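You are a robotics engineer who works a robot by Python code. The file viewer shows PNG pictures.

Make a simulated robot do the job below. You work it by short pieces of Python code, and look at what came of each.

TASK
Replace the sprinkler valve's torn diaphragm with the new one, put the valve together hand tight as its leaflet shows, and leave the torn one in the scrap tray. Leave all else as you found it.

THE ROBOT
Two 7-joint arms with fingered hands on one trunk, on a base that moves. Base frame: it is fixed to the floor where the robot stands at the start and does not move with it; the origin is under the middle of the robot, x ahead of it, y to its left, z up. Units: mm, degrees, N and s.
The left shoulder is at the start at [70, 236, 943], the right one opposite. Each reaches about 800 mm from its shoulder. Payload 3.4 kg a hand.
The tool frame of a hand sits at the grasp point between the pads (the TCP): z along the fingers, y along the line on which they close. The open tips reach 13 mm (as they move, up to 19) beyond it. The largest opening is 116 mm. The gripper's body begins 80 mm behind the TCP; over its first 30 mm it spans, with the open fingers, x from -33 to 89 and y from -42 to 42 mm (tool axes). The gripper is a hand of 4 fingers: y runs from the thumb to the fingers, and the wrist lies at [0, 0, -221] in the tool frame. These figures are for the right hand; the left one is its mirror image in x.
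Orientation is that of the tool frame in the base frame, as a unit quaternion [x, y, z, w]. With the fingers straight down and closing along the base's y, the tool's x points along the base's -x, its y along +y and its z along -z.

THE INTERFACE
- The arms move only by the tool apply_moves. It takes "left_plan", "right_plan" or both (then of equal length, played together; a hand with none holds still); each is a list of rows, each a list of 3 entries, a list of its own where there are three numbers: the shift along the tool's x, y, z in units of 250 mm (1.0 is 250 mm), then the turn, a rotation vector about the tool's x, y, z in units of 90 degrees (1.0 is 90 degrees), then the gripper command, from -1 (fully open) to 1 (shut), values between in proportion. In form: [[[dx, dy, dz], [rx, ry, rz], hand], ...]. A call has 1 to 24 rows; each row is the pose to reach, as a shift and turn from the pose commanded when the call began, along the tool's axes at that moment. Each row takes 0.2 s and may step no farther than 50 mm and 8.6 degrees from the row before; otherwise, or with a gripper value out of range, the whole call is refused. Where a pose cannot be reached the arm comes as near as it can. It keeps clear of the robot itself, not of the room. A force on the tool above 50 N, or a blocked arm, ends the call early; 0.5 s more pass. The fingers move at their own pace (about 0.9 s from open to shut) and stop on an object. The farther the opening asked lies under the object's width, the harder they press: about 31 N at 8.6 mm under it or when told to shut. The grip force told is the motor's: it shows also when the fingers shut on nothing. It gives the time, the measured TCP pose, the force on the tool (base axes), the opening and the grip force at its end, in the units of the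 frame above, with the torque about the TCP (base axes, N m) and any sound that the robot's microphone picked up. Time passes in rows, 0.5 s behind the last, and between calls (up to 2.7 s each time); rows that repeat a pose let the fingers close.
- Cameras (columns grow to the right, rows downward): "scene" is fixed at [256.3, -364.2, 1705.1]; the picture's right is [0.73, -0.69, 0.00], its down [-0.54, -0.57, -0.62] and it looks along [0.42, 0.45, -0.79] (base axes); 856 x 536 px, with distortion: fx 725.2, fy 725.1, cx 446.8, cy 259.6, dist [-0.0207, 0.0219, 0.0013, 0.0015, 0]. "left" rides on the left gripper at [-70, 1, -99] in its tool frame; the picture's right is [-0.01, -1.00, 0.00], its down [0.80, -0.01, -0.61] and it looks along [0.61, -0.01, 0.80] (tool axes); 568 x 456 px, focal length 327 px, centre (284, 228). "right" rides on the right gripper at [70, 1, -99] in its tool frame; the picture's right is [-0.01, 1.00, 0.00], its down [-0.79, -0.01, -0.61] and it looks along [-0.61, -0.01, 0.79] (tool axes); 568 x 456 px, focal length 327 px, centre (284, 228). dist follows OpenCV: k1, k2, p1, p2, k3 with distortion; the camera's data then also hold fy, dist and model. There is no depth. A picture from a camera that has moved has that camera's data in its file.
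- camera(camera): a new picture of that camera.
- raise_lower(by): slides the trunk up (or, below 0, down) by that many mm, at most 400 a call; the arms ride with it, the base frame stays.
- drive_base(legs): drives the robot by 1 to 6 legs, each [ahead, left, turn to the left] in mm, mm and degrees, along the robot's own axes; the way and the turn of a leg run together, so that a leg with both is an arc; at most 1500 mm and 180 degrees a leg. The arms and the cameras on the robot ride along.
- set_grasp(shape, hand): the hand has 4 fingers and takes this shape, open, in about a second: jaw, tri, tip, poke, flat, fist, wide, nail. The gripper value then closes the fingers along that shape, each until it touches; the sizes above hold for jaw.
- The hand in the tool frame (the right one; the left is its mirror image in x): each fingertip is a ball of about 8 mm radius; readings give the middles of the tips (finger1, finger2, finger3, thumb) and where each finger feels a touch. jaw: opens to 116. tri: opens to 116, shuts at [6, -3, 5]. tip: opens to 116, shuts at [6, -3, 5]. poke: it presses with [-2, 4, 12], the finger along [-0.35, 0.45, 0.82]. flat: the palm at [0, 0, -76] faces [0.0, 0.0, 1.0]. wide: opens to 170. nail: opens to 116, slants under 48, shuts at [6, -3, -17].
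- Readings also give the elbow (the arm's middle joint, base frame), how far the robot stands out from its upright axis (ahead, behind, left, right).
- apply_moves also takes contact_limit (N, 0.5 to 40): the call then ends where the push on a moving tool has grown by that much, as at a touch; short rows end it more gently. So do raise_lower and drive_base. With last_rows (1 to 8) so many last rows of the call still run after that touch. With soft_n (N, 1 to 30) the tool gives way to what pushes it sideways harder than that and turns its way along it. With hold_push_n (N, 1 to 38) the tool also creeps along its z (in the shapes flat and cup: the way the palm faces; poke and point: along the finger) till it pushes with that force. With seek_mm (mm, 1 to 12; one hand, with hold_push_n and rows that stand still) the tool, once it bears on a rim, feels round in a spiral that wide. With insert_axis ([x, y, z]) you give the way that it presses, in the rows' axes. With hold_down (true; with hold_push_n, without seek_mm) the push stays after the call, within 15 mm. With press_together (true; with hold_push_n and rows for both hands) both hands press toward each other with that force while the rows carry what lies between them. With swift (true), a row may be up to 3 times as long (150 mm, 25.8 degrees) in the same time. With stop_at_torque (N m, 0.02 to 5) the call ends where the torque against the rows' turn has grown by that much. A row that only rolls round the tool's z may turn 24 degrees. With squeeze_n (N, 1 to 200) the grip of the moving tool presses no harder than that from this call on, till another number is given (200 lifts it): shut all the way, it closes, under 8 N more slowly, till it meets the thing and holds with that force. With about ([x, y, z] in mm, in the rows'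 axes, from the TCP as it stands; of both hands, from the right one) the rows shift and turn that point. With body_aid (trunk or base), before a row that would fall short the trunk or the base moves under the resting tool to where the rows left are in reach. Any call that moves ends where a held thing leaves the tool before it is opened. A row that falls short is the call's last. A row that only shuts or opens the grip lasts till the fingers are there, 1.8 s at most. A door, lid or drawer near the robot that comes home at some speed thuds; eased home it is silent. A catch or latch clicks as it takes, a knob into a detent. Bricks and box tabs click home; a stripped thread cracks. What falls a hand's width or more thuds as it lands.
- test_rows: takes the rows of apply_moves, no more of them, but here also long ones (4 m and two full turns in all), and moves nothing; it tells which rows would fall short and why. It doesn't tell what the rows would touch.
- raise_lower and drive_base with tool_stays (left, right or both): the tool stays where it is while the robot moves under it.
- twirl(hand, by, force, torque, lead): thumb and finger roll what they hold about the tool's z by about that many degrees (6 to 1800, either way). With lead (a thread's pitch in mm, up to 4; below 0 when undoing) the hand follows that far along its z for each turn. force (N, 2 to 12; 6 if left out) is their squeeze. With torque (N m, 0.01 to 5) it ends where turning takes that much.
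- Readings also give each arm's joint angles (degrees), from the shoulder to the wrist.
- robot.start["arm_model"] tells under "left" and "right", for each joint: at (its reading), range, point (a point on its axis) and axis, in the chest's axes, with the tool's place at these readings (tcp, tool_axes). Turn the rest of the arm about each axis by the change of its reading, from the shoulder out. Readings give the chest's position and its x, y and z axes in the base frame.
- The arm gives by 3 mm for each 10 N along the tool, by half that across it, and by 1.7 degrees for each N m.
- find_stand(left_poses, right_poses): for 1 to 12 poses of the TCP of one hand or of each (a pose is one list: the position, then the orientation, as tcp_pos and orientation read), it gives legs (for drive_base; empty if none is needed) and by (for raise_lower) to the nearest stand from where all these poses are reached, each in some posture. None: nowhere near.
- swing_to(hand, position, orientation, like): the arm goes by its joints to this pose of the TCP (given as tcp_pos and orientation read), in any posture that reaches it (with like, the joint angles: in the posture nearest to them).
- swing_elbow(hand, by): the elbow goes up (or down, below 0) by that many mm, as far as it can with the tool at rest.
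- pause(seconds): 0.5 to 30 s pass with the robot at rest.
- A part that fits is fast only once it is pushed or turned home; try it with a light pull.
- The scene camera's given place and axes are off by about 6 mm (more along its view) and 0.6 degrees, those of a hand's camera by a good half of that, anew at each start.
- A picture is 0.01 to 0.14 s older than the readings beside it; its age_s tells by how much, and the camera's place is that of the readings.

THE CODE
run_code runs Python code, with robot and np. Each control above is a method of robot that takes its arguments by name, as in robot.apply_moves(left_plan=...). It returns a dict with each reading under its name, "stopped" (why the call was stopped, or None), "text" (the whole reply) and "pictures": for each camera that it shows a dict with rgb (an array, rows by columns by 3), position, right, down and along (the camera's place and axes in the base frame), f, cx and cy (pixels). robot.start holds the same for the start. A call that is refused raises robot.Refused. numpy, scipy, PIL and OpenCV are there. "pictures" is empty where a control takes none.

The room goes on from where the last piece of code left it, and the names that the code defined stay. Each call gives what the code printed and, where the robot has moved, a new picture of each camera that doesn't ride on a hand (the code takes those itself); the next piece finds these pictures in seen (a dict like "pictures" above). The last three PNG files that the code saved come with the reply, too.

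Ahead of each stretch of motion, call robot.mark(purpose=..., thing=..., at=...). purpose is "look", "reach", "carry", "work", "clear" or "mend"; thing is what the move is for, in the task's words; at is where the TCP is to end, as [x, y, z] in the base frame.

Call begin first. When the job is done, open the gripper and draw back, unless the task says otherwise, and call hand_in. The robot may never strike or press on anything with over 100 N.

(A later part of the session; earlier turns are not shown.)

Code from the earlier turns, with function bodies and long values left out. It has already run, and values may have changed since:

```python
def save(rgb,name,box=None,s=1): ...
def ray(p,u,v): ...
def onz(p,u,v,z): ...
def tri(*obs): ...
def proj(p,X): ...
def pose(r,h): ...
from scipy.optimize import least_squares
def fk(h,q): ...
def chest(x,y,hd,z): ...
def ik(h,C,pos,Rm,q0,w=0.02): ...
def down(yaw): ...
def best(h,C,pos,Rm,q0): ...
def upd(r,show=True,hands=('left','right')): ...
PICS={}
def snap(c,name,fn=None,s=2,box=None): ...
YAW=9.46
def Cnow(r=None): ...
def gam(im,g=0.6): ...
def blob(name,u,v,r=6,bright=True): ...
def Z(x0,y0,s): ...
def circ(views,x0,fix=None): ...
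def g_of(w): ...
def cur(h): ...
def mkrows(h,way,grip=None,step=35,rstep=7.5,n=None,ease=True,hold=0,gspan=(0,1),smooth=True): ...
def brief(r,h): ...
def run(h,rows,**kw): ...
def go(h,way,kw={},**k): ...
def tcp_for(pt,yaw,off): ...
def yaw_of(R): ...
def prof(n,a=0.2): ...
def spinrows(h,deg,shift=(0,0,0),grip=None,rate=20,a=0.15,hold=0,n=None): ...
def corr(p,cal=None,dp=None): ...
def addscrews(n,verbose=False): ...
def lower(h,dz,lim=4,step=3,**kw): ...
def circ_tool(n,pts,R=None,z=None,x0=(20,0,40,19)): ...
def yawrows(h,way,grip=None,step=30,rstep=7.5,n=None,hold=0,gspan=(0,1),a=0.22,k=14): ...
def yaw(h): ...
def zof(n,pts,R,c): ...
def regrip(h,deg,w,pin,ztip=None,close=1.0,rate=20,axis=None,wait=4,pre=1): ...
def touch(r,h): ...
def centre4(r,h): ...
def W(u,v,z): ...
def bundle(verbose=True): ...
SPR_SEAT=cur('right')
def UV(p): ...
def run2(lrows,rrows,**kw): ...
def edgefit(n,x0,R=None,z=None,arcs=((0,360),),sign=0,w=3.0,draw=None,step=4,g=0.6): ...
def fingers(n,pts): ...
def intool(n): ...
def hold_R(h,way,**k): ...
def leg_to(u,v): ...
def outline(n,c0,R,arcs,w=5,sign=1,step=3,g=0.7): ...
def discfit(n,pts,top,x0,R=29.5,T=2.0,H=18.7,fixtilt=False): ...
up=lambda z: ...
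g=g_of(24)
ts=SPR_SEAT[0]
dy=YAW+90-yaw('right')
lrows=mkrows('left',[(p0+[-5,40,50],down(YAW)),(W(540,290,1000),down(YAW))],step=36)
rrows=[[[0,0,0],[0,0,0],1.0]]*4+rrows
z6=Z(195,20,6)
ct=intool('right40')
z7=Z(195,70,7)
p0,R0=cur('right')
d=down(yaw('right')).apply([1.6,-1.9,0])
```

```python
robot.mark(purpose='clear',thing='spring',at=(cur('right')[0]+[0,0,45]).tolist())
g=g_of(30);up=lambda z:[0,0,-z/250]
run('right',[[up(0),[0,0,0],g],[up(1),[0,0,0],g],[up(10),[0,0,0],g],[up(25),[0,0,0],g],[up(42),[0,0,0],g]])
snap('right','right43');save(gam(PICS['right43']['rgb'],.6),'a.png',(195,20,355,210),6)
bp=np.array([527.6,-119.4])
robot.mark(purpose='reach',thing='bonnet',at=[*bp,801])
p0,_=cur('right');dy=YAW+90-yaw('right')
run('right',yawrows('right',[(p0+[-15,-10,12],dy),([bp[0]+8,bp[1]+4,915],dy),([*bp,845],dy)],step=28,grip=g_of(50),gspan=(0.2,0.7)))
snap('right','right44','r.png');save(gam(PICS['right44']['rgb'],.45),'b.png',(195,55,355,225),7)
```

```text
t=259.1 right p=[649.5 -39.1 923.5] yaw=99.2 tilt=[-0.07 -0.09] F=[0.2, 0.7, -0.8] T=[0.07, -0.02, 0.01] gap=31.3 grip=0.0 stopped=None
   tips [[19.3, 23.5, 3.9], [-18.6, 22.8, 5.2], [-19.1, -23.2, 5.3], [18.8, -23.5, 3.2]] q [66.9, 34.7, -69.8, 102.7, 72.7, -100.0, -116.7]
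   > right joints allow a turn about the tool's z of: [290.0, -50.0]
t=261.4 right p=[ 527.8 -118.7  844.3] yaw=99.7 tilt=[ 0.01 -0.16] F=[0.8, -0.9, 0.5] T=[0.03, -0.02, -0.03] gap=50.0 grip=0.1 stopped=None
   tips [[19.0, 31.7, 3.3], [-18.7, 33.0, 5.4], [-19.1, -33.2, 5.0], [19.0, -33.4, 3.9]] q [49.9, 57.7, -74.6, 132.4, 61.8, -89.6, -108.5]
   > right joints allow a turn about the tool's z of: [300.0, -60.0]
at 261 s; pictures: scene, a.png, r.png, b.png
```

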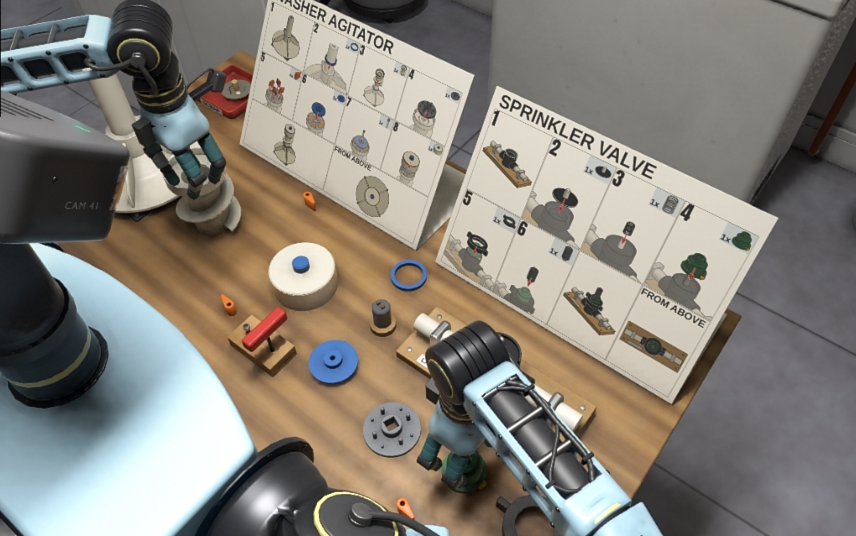

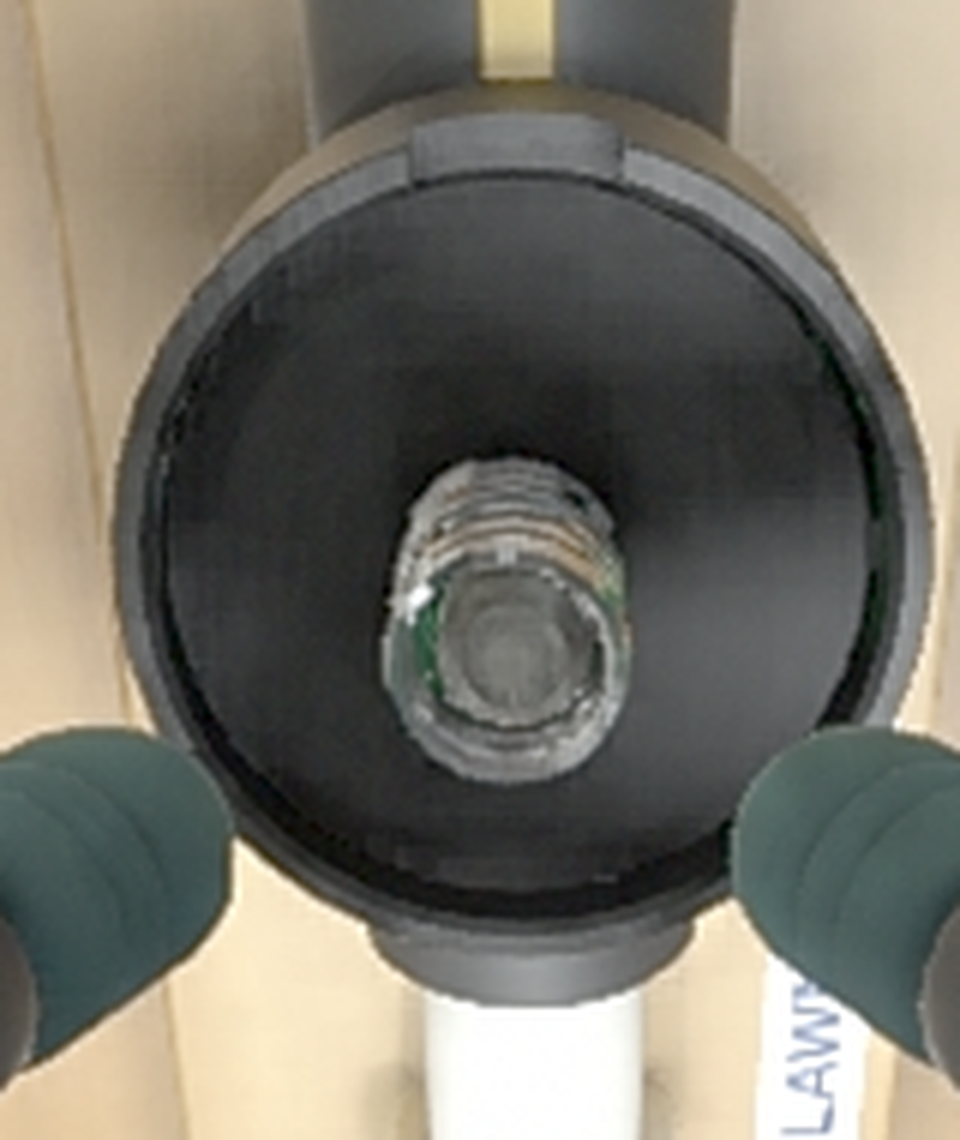

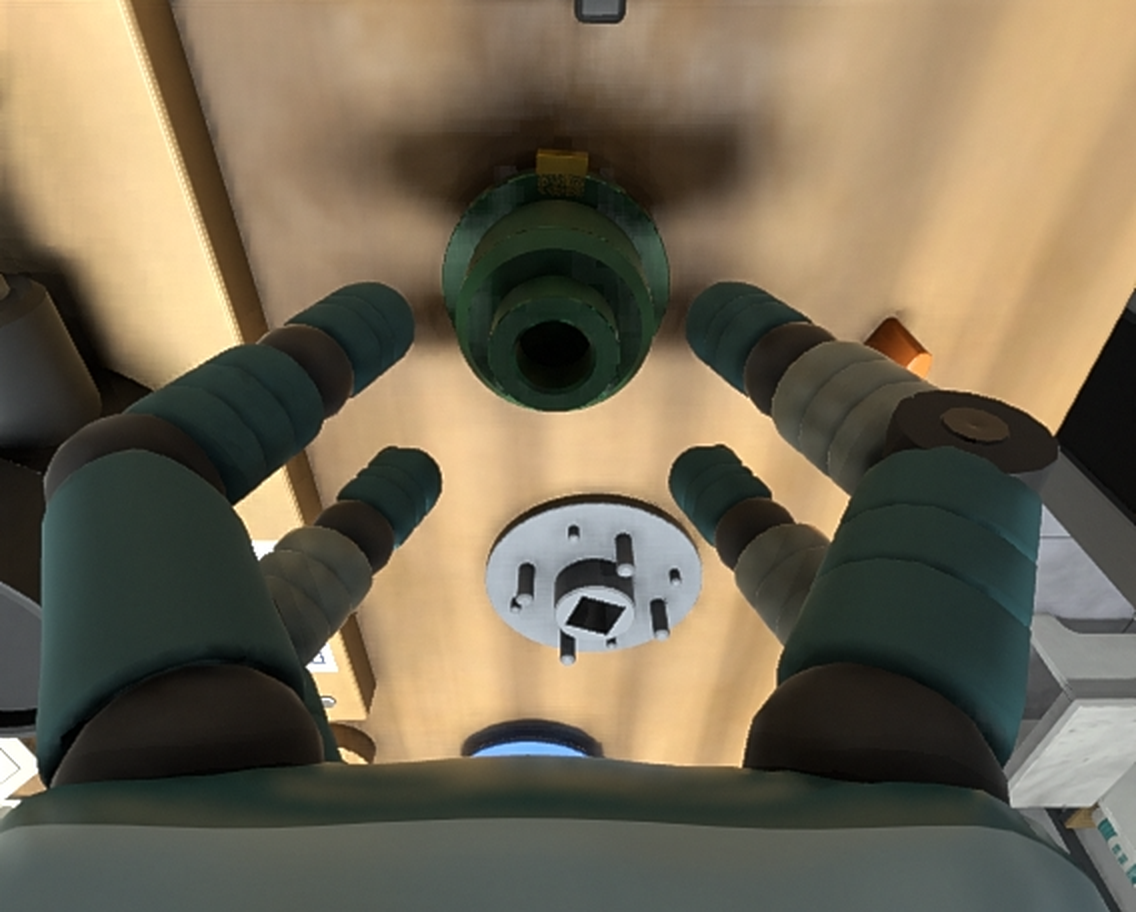

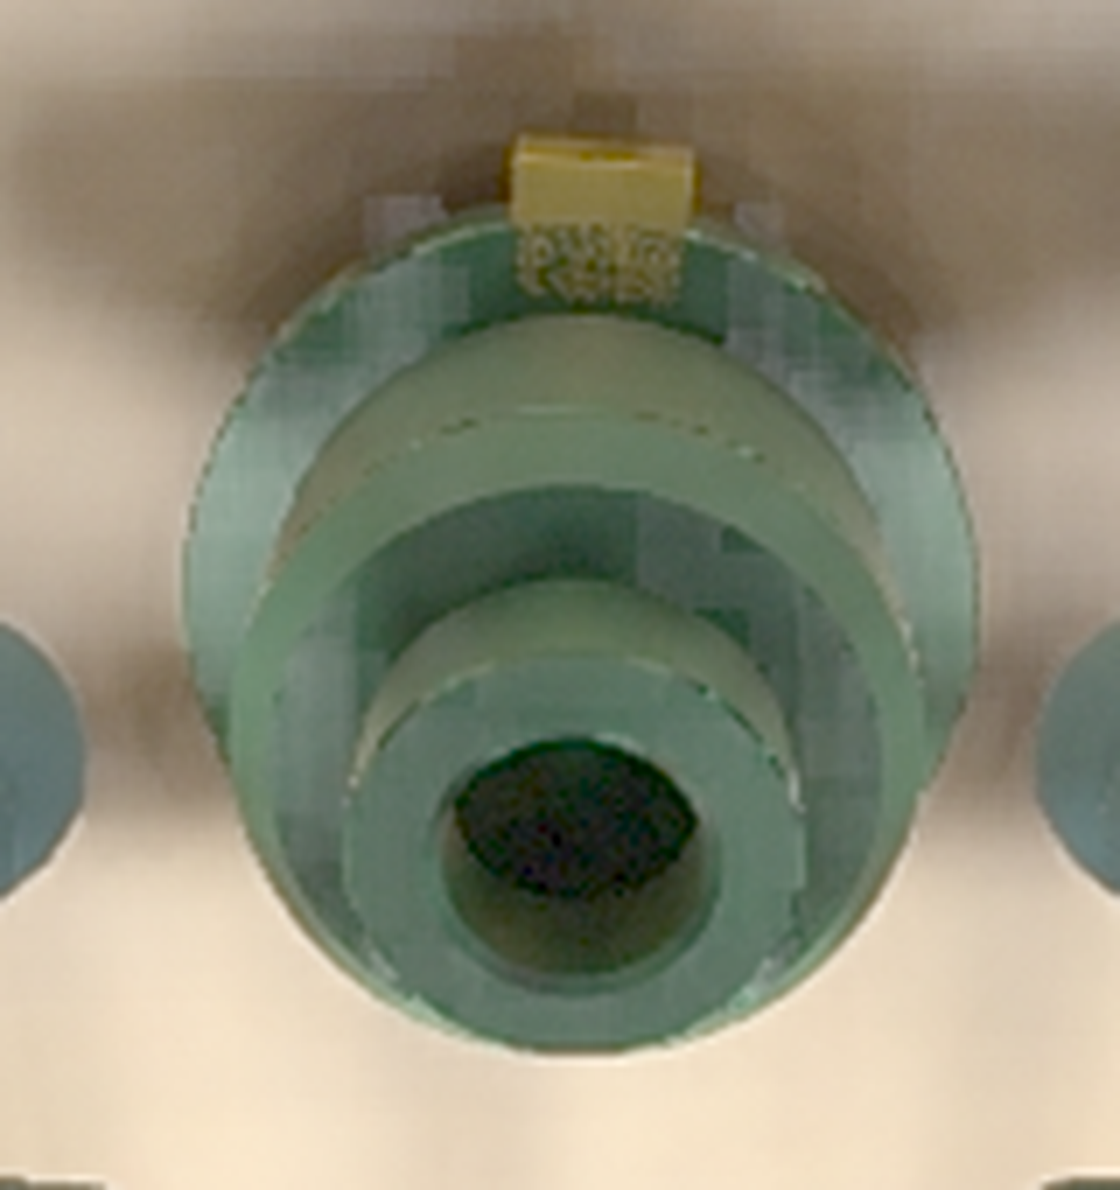

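```python
z7=Z(195,55,7)
b,e=circ_tool('right44',z7([(572,650),(410,708),(343,850),(410,1000),(575,1053),(745,998),(806,850),(740,712)]),R=14.3,x0=(0,0,26,14));print('boss',b,e)
ct=intool('right44');tab=np.mean([onz(ct,u,v,b[2]+37.5) for u,v in z7([(512,152),(695,160)])],0);ang=np.degrees(np.arctan2(tab[1]-b[1],tab[0]-b[0]));print(tab,ang)
p0,R0=cur('right');d=down(yaw('right')).apply([b[0]-0.3,b[1],0])
rows=yawrows('right',[(p0+d+[0,0,-20],-ang),(p0+d+[0,0,-(b[2]+16.8)],-ang)],grip=g_of(46),step=14)
rows+=[[rows[-1][0],rows[-1][1],1.0]]*6
run('right',rows,squeeze_n=20)
snap('right','right45','r.png')
```

```text
boss [ 2.39 -0.14 24.03] 0.2
[35.14  1.84 61.53] 3.4701506043364585
t=264.7 right p=[ 531.  -121.7  802.8] yaw=96.2 tilt=[0.14 0.33] F=[0.1, 0.9, -0.9] T=[0.0, 0.01, 0.0] gap=29.0 grip=13.4 stopped=None
   tips [[17.7, 22.1, 4.3], [-19.5, 21.9, 3.4], [-19.1, -20.5, 4.1], [18.3, -19.6, 3.9]] q [45.7, 57.1, -77.4, 128.1, 55.9, -84.3, -106.9]
   > left_mean force: [-0.17, 0.32, 0.13]
   > right_mean force: [-0.04, -0.24, -0.04]
   > right_touch: [[15.8, 18.0, 3.7], [-15.7, 17.5, 4.0], [-16.9, -17.0, 4.0], [15.6, -16.2, 4.3]]
   > right joints allow a turn about the tool's z of: [320.0, -70.0]
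at 265 s; pictures: scene, r.png
```

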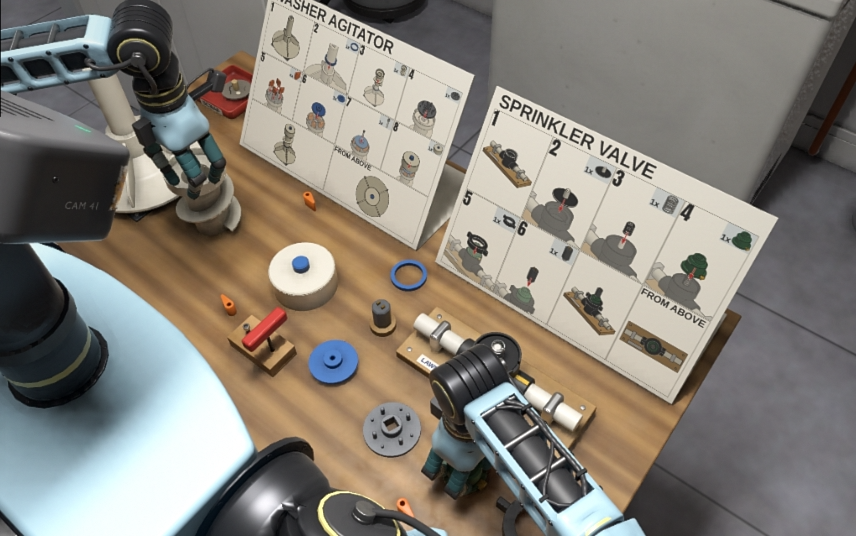

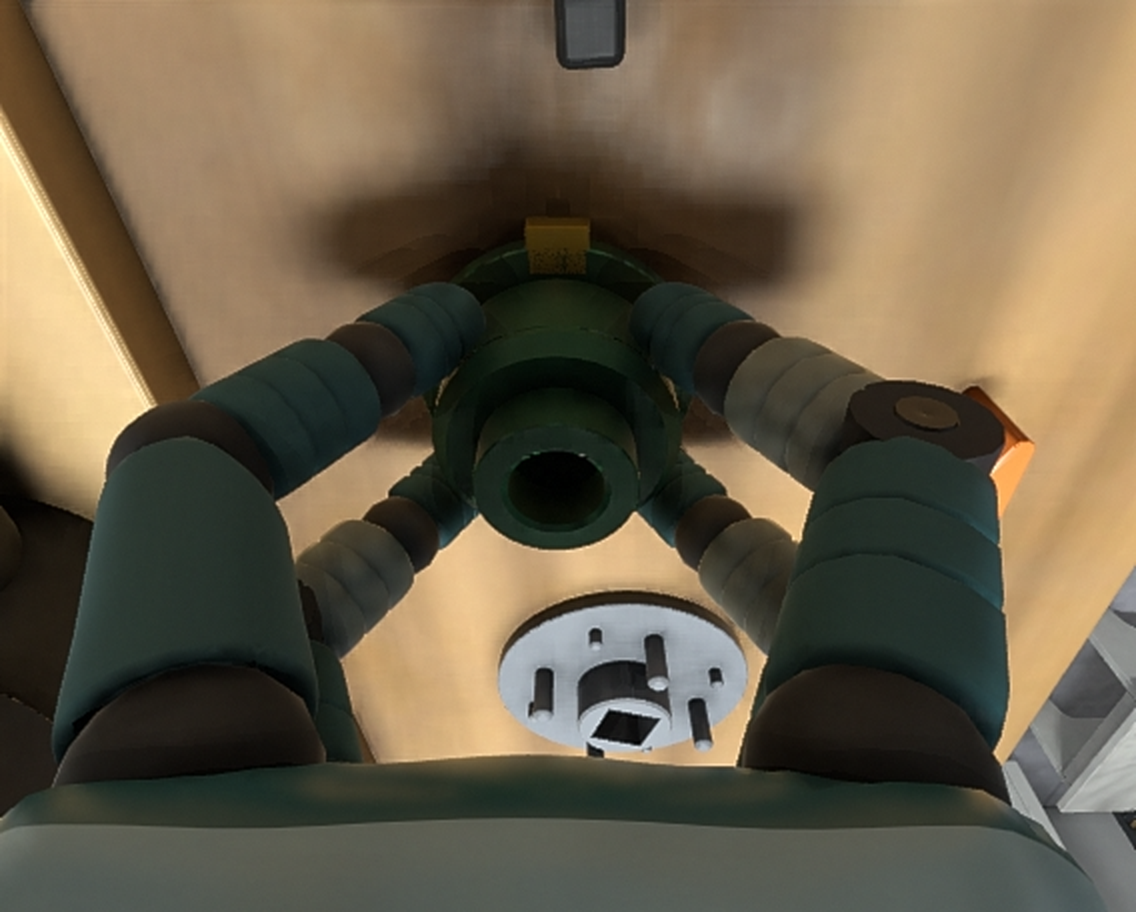

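```python
V=np.array([650.4,-56.4])
robot.mark(purpose='carry',thing='bonnet',at=[*V,884.5])
p0,_=cur('right');dy=YAW+90-yaw('right')
run('right',yawrows('right',[(p0+[0,0,65],0),(p0+[25,12,135],dy*.5),([*V,948],dy),([*V,926],dy)],step=24))
snap('right','right46','r.png');save(gam(PICS['right46']['rgb'],.45),'a.png',(195,50,355,170),8)
print(edgefit('right46',(-1,.5,-16,14.3),R=14.3,w=6,draw='b.png'))
```

```text
t=268.2 right p=[649.4 -55.2 925.8] yaw=99.3 tilt=[-0.25  0.06] F=[0.3, 0.4, -0.6] T=[-0.01, -0.02, -0.01] gap=28.4 grip=14.3 stopped=None
   tips [[18.7, 20.8, 4.4], [-19.5, 21.9, 3.4], [-18.8, -21.5, 4.5], [18.3, -19.6, 3.9]] q [66.7, 37.9, -68.8, 104.8, 73.9, -100.4, -117.9]
   > right_touch: [[15.9, 16.9, 3.8], [-16.4, 17.9, 4.1], [-16.3, -16.5, 4.3], [15.8, -15.7, 4.6]]
   > right joints allow a turn about the tool's z of: [290.0, -50.0]
(array([ -1.98,   0.1 , -15.92,  14.3 ]), 90, 0.15)
at 268 s; pictures: scene, r.png, a.png, b.png
```

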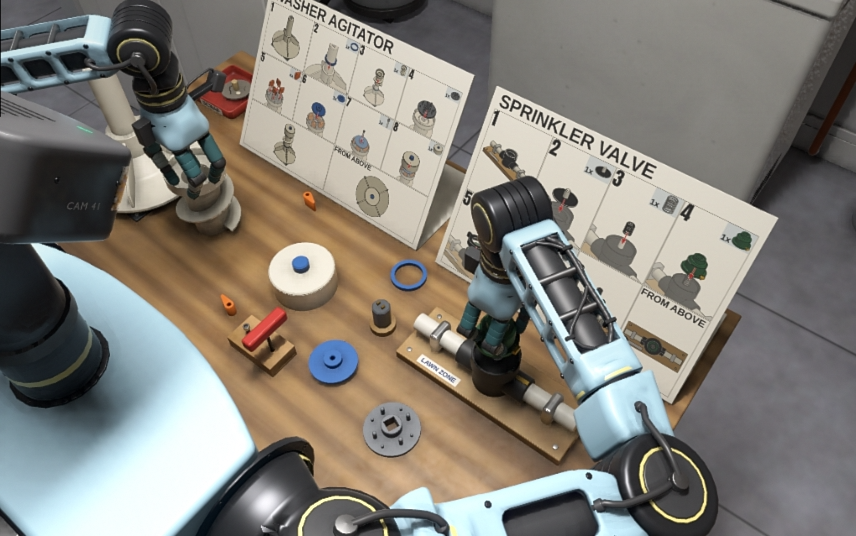

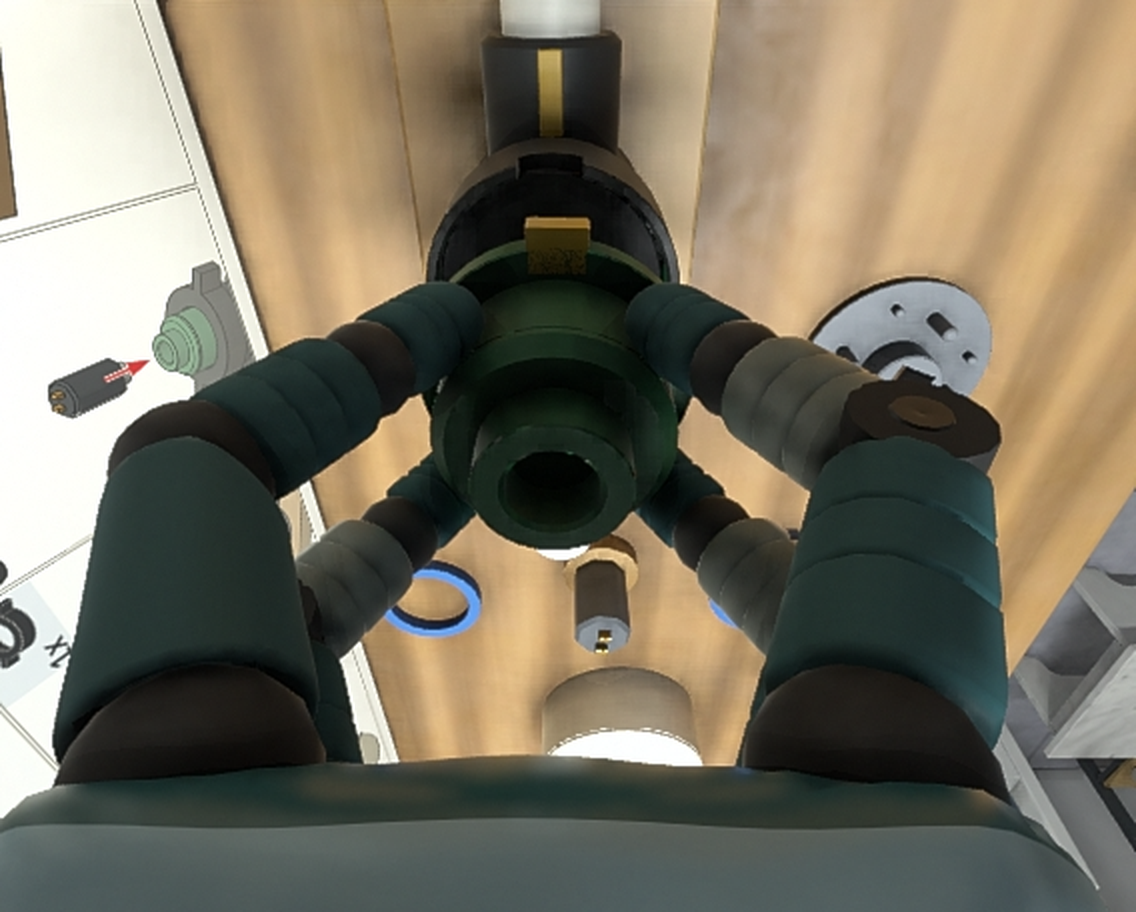

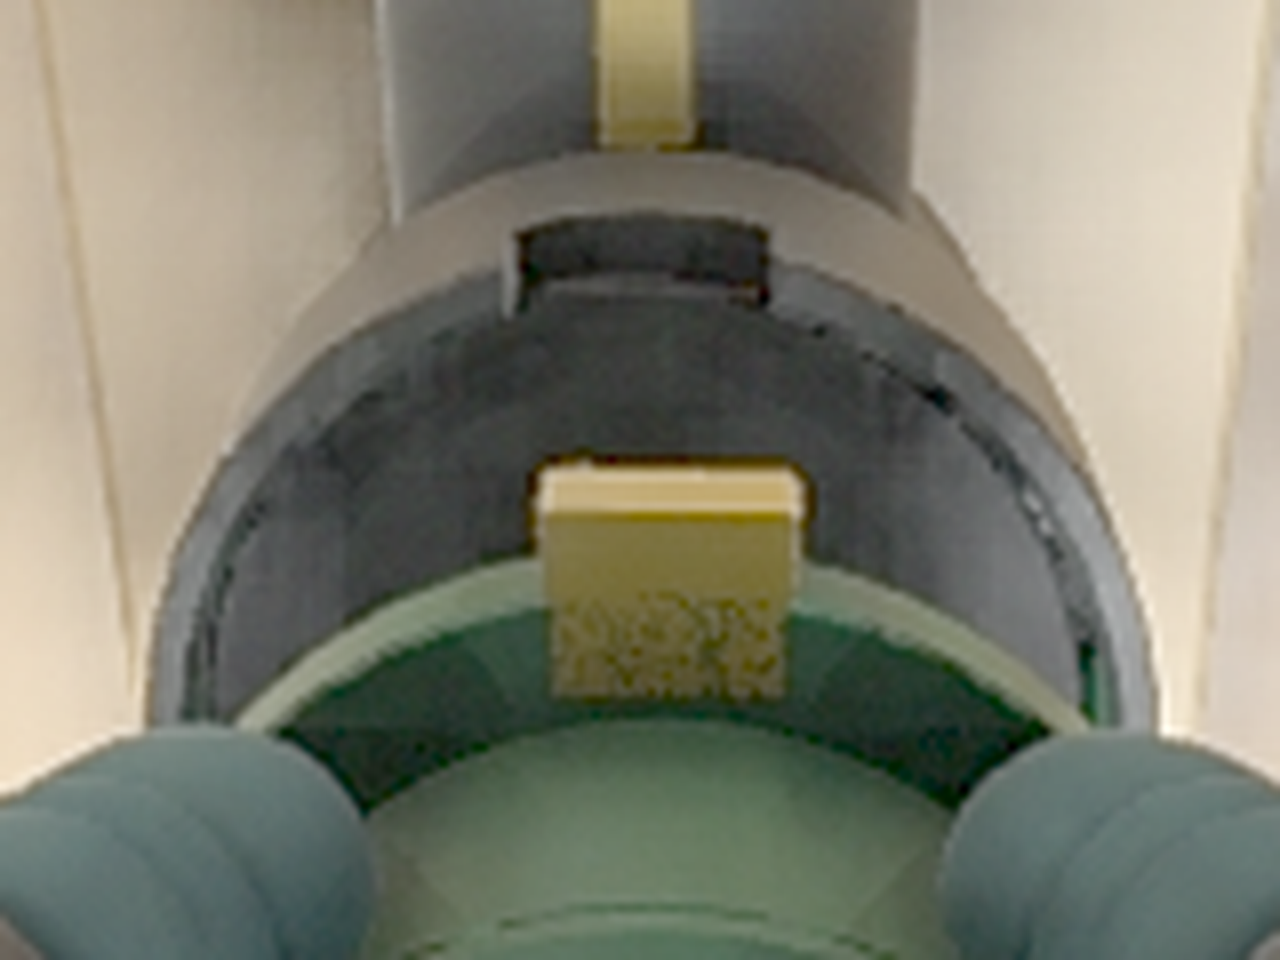

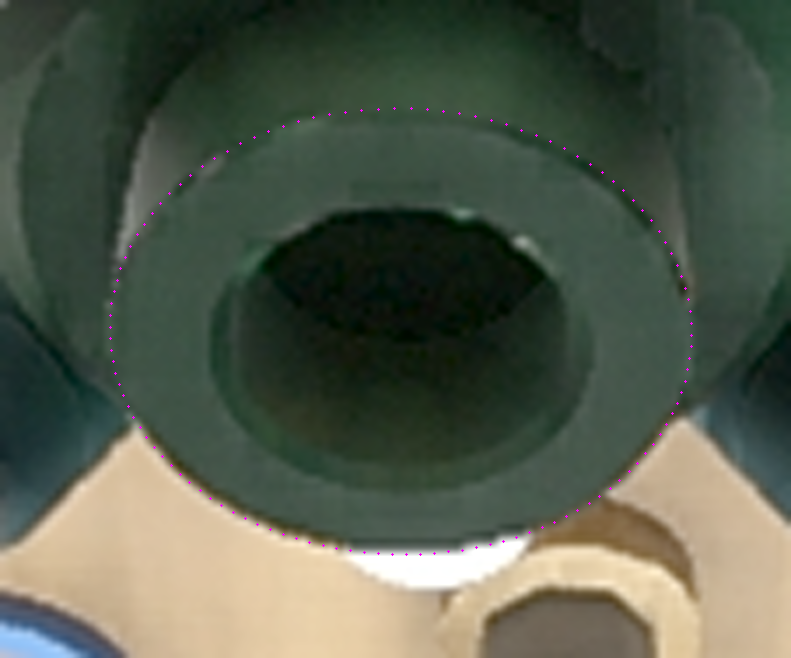

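```python
z8=Z(195,50,8);ct=intool('right46')
rimc,e=circ_tool('right46',z8([(495,267),(360,330),(225,460),(165,590),(148,710),(785,262),(930,330),(1080,470),(1140,600),(1160,710)]),R=33.7,x0=(0,0,63,14));print('rim',rimc,e)
print('rim z fixed',circ_tool('right46',z8([(495,267),(360,330),(225,460),(165,590),(148,710),(785,262),(930,330),(1080,470),(1140,600),(1160,710)]),z=63,x0=(0,0,63,33)))
print('notch',[onz(ct,u,v,rimc[2]) for u,v in z8([(500,267),(502,315),(778,262),(772,305)])])
for z in (21,):
    fl,e=circ_tool('right46',z8([(540,605),(420,650),(280,728),(800,612),(920,655),(1040,725)]),z=z,x0=(0,0,21,30));print('flange',z,fl,e)
    print('tab',[onz(ct,u,v,z) for u,v in z8([(540,512),(800,512),(553,697),(787,697)])])
ct=intool('right30');print('ref tab',[onz(ct,u/2,v/2,20) for u,v in [(519,222),(585,222),(523,266),(581,266)]])
save(gam(PICS['right30']['rgb'],.45),'a.png',(195,50,355,170),8)
```

```text
rim [-0.38 -0.99 63.33] 0.08
rim z fixed (array([-0.24, -0.98, 33.63]), 0.08)
notch [array([32.14, -9.49, 63.33]), array([29.43, -9.52, 63.33]), array([32.3 ,  7.04, 63.33]), array([29.88,  6.7 , 63.33])]
flange 21 [-2.9   0.35 30.13] 0.13
tab [array([31.31, -5.  , 21.  ]), array([31.22,  7.16, 21.  ]), array([22.34, -4.78, 21.  ]), array([22.26,  6.64, 21.  ])]
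ref tab [array([32.73, -5.99, 20.  ]), array([32.64,  6.19, 20.  ]), array([24.39, -5.65, 20.  ]), array([24.3 ,  5.49, 20.  ])]
at 268 s; pictures: a.png
```

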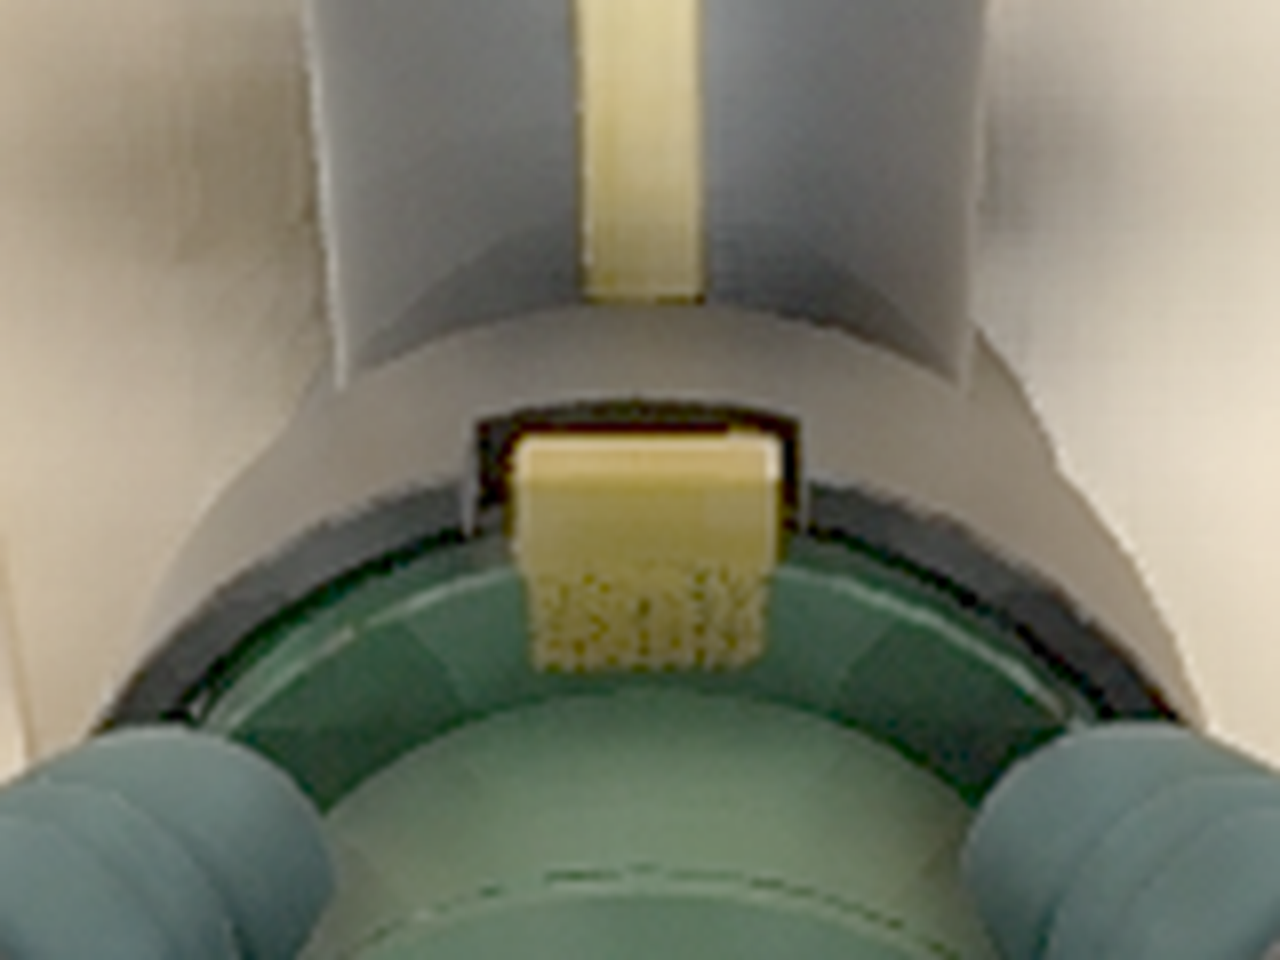

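```python
p0,R0=cur('right');d=down(yaw('right')).apply([1.5,-1.35,0])
rows=yawrows('right',[(p0+d+[0,0,-11],1.7),(p0+d+[0,0,-33],1.7)],step=6)
r=run('right',rows,contact_limit=4)
snap('right','right47');save(gam(PICS['right47']['rgb'],.45),'a.png',(195,50,355,200),8)
```

```text
t=270.2 right p=[649.3 -58.3 893.4] yaw=101.1 tilt=[-0.11 -0.5 ] F=[-0.3, -0.4, -0.4] T=[-0.01, -0.02, 0.0] gap=28.6 grip=13.6 stopped=None
   tips [[18.7, 20.8, 4.4], [-19.5, 21.9, 3.4], [-18.8, -21.5, 4.5], [18.3, -19.6, 3.9]] q [64.0, 37.9, -71.2, 103.6, 70.4, -96.9, -120.6]
   > right_touch: [[14.9, 16.6, 4.4], [-15.9, 18.1, 3.9], [-16.0, -16.1, 4.3], [16.1, -16.4, 4.2]]
   > right joints allow a turn about the tool's z of: [300.0, -50.0]
at 270 s; pictures: scene, a.png
```

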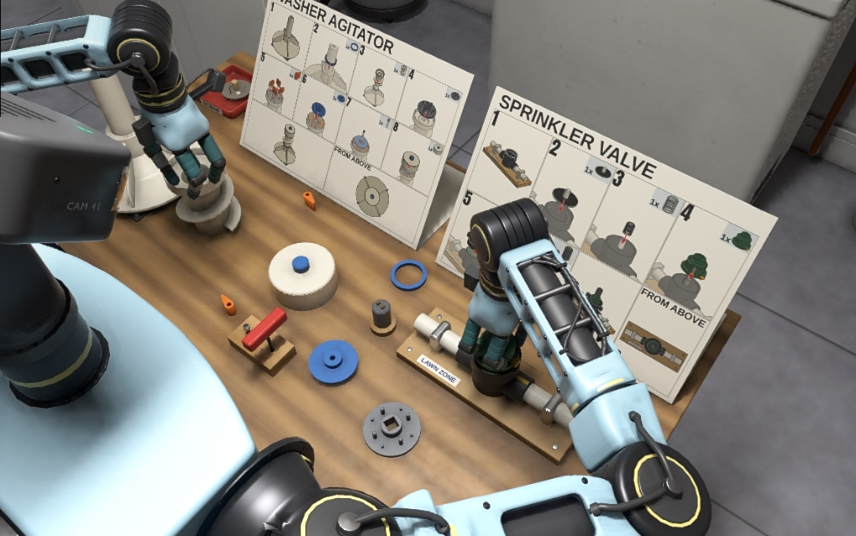

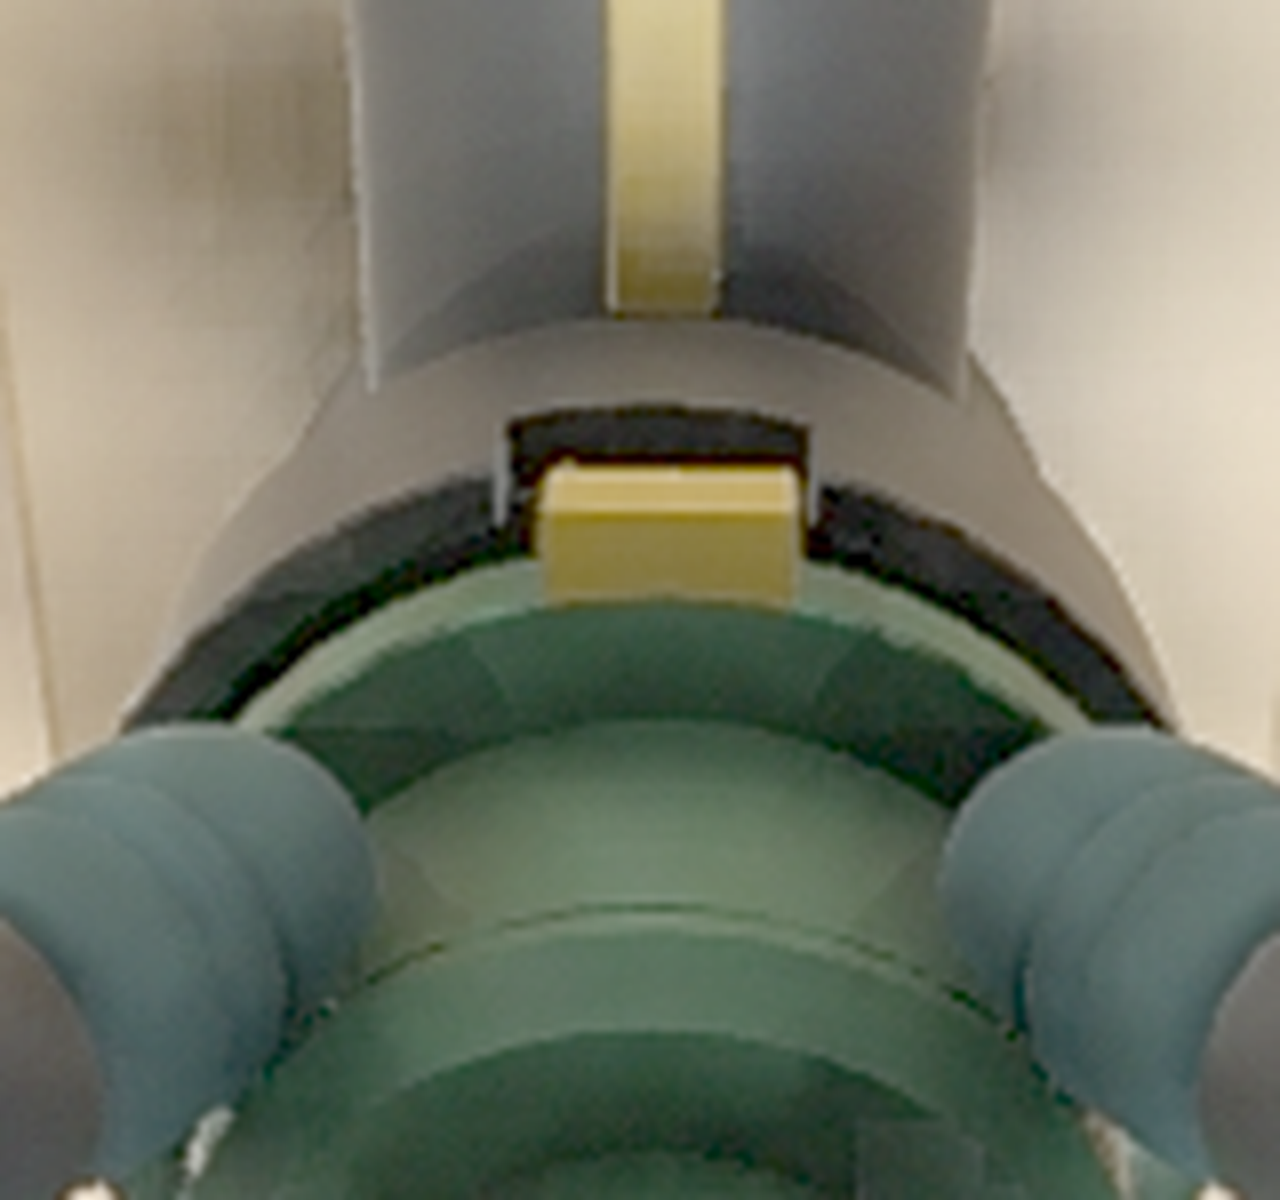

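```python
pts=z8([(490,472),(360,520),(230,605),(125,725),(825,475),(950,525),(1080,620),(1170,720)])
ct=intool('right47');zr_=30.6
def fit2(n,pts,R,z):
    ct=intool(n);Pp=np.array([onz(ct,u,v,z)[:2] for u,v in pts]);o=least_squares(lambda c:np.linalg.norm(Pp-c,axis=1)-R,[0.,0.]);return o.x,np.std(o.fun)
c,e=fit2('right47',pts,33.7,zr_);print(c,e,[onz(ct,u,v,zr_) for u,v in z8([(495,472),(820,475)])])
p0,R0=cur('right');off=np.clip(c-[-1.9,0.35],-1.5,1.5);print(off)
rows=[[[off[0]/250,off[1]/250,z/250],[0,0,0],1.0] for z in (1.5,3.5,5.5,7.5,9.5,11.5,13.5,15.5)]
r=run('right',rows,contact_limit=4)
snap('right','right48');save(gam(PICS['right48']['rgb'],.45),'a.png',(195,50,355,200),8)
```

```text
[-2.51 -0.48] 0.12931524692741314 [array([30.21, -7.79, 30.6 ]), array([29.94,  8.45, 30.6 ])]
[-0.61 -0.83]
t=272.2 right p=[650.4 -56.9 883.4] yaw=101.0 tilt=[ 0.03 -0.32] F=[0.5, -0.4, 1.4] T=[0.03, 0.03, 0.0] gap=28.6 grip=19.5 stopped=stopped in row 7 (right hand): the force on the tool changed by as much as was asked; the commanded pose now lies on the row's line, as far along as the tool got
   tips [[18.7, 20.8, 4.4], [-19.5, 21.9, 3.4], [-19.3, -21.7, 4.0], [18.3, -19.6, 3.9]] q [63.2, 37.7, -71.7, 102.9, 69.6, -95.8, -120.9]
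   > right_touch: [[15.0, 16.6, 4.7], [-15.8, 18.3, 4.0], [-15.9, -17.1, 4.6], [15.9, -16.0, 4.6]]
   > right joints allow a turn about the tool's z of: [300.0, -50.0]
   > stopped in row 7 (right hand): the force on the tool changed by as much as was asked; the commanded pose now lies on the row's line, as far along as the tool got
at 272 s; pictures: scene, a.png
```

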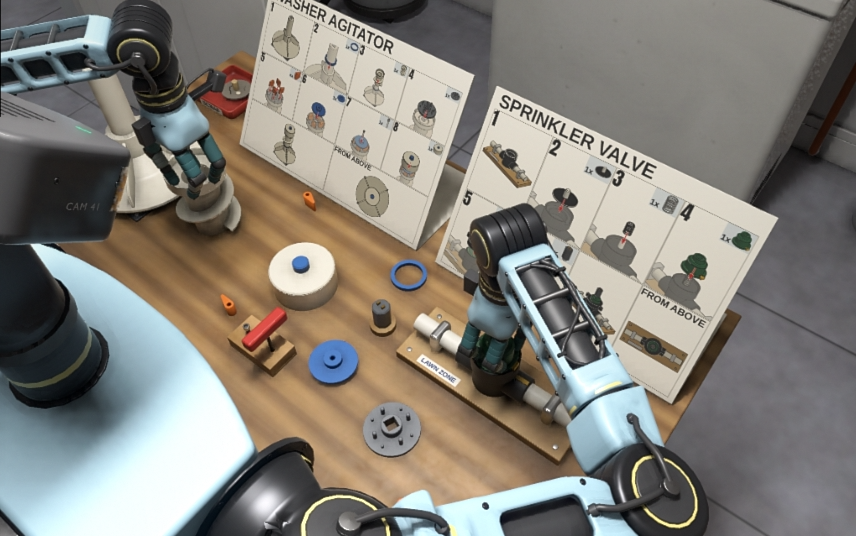

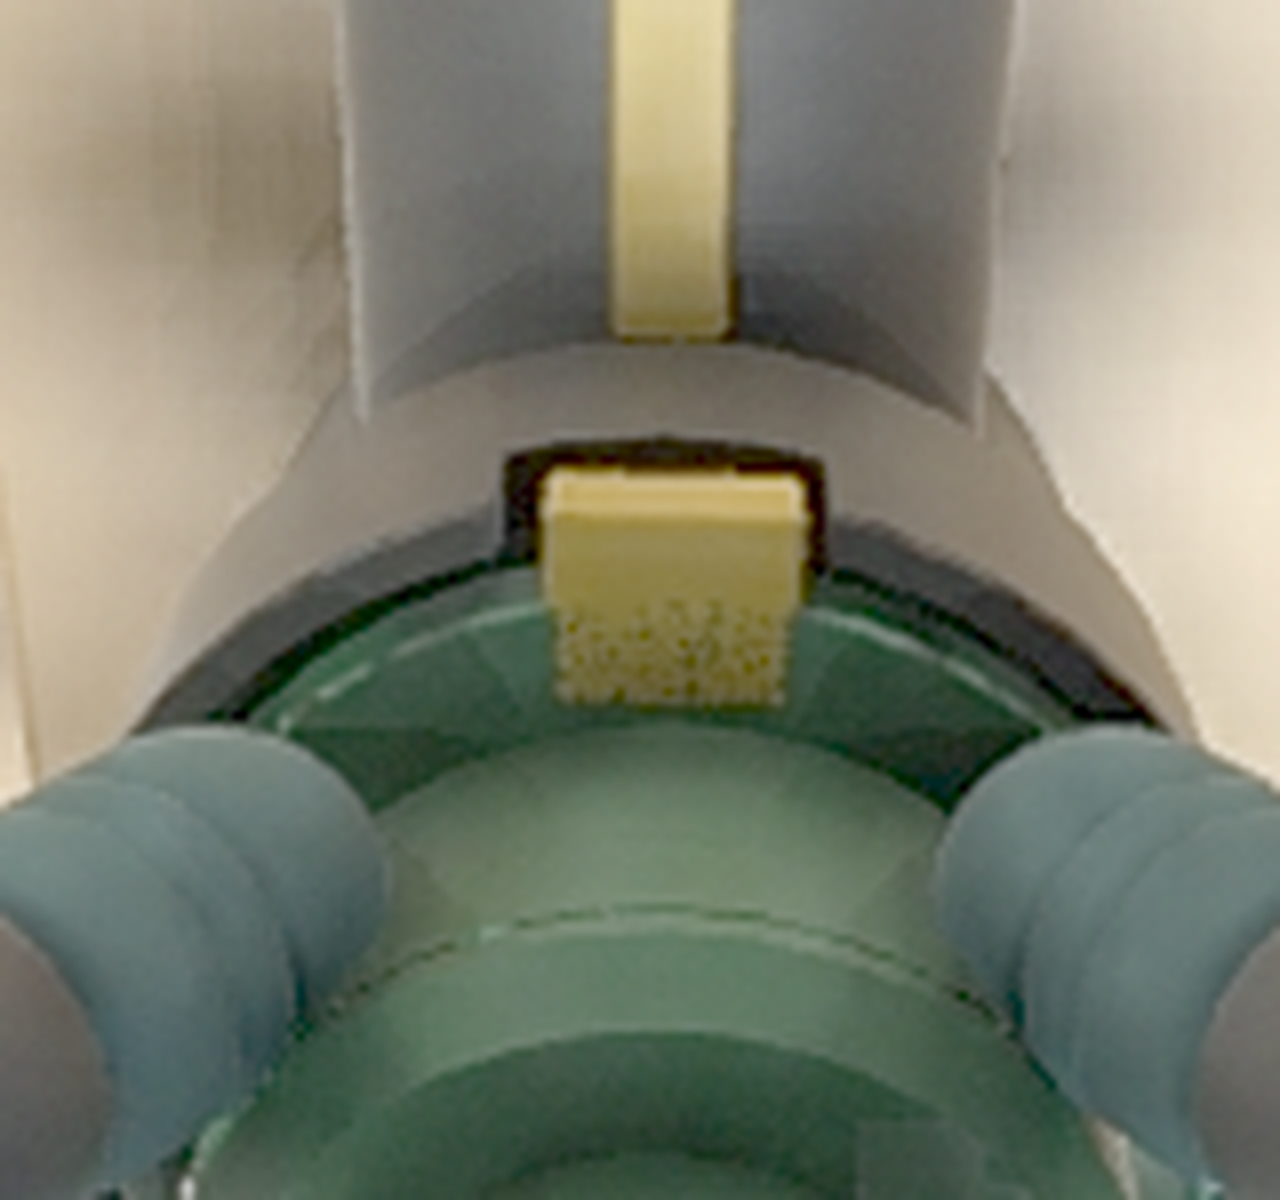

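```python
robot.mark(purpose='clear',thing='bonnet',at=(cur('right')[0]+[0,0,45]).tolist())
g=g_of(48)
run('right',[[up(0),[0,0,0],g],[up(1),[0,0,0],g],[up(10),[0,0,0],g],[up(25),[0,0,0],g],[up(40),[0,0,0],g]])
snap('right','right49');save(gam(PICS['right49']['rgb'],.45),'a.png',(195,55,355,225),7)
rp=np.array([537.2,-236.9])
robot.mark(purpose='reach',thing='valve ring',at=[*rp,794])
p0,_=cur('right');dy=99.2-yaw('right')
run('right',yawrows('right',[(p0+[-15,-25,14],dy),([rp[0]+8,rp[1]+12,905],dy),([*rp,835],dy)],step=30,grip=g_of(86),gspan=(0.2,0.7)))
snap('right','right50','r.png')
print(edgefit('right50',(0,0,36,39.1),R=39.1,arcs=((60,160),(200,300)),w=8,sign=1,draw='b.png'))
```

```text
t=274.4 right p=[651.6 -56.3 924.7] yaw=101.1 tilt=[ 0.12 -0.4 ] F=[-0.4, 0.0, -0.5] T=[-0.04, -0.01, -0.01] gap=48.2 grip=0.1 stopped=None
   tips [[19.5, 32.3, 5.1], [-18.7, 33.5, 3.3], [-18.5, -31.6, 4.2], [18.7, -31.7, 5.7]] q [66.5, 37.6, -69.0, 104.4, 73.1, -100.4, -119.9]
   > right joints allow a turn about the tool's z of: [300.0, -50.0]
t=277.9 right p=[ 536.2 -237.5  832.8] yaw=99.2 tilt=[ 0.09 -0.07] F=[-0.6, 0.1, 0.2] T=[-0.01, -0.01, -0.03] gap=86.4 grip=0.0 stopped=None
   tips [[18.9, 50.3, 4.9], [-19.8, 49.9, 3.6], [-18.8, -51.0, 4.4], [18.0, -50.4, 4.4]] q [42.9, 83.8, -70.6, 134.4, 66.6, -74.1, -126.9]
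   > right joints allow a turn about the tool's z of: [300.0, -40.0]
(array([-0.65, -2.01, 34.23, 39.1 ]), 50, 0.12)
at 278 s; pictures: scene, a.png, r.png, b.png
```

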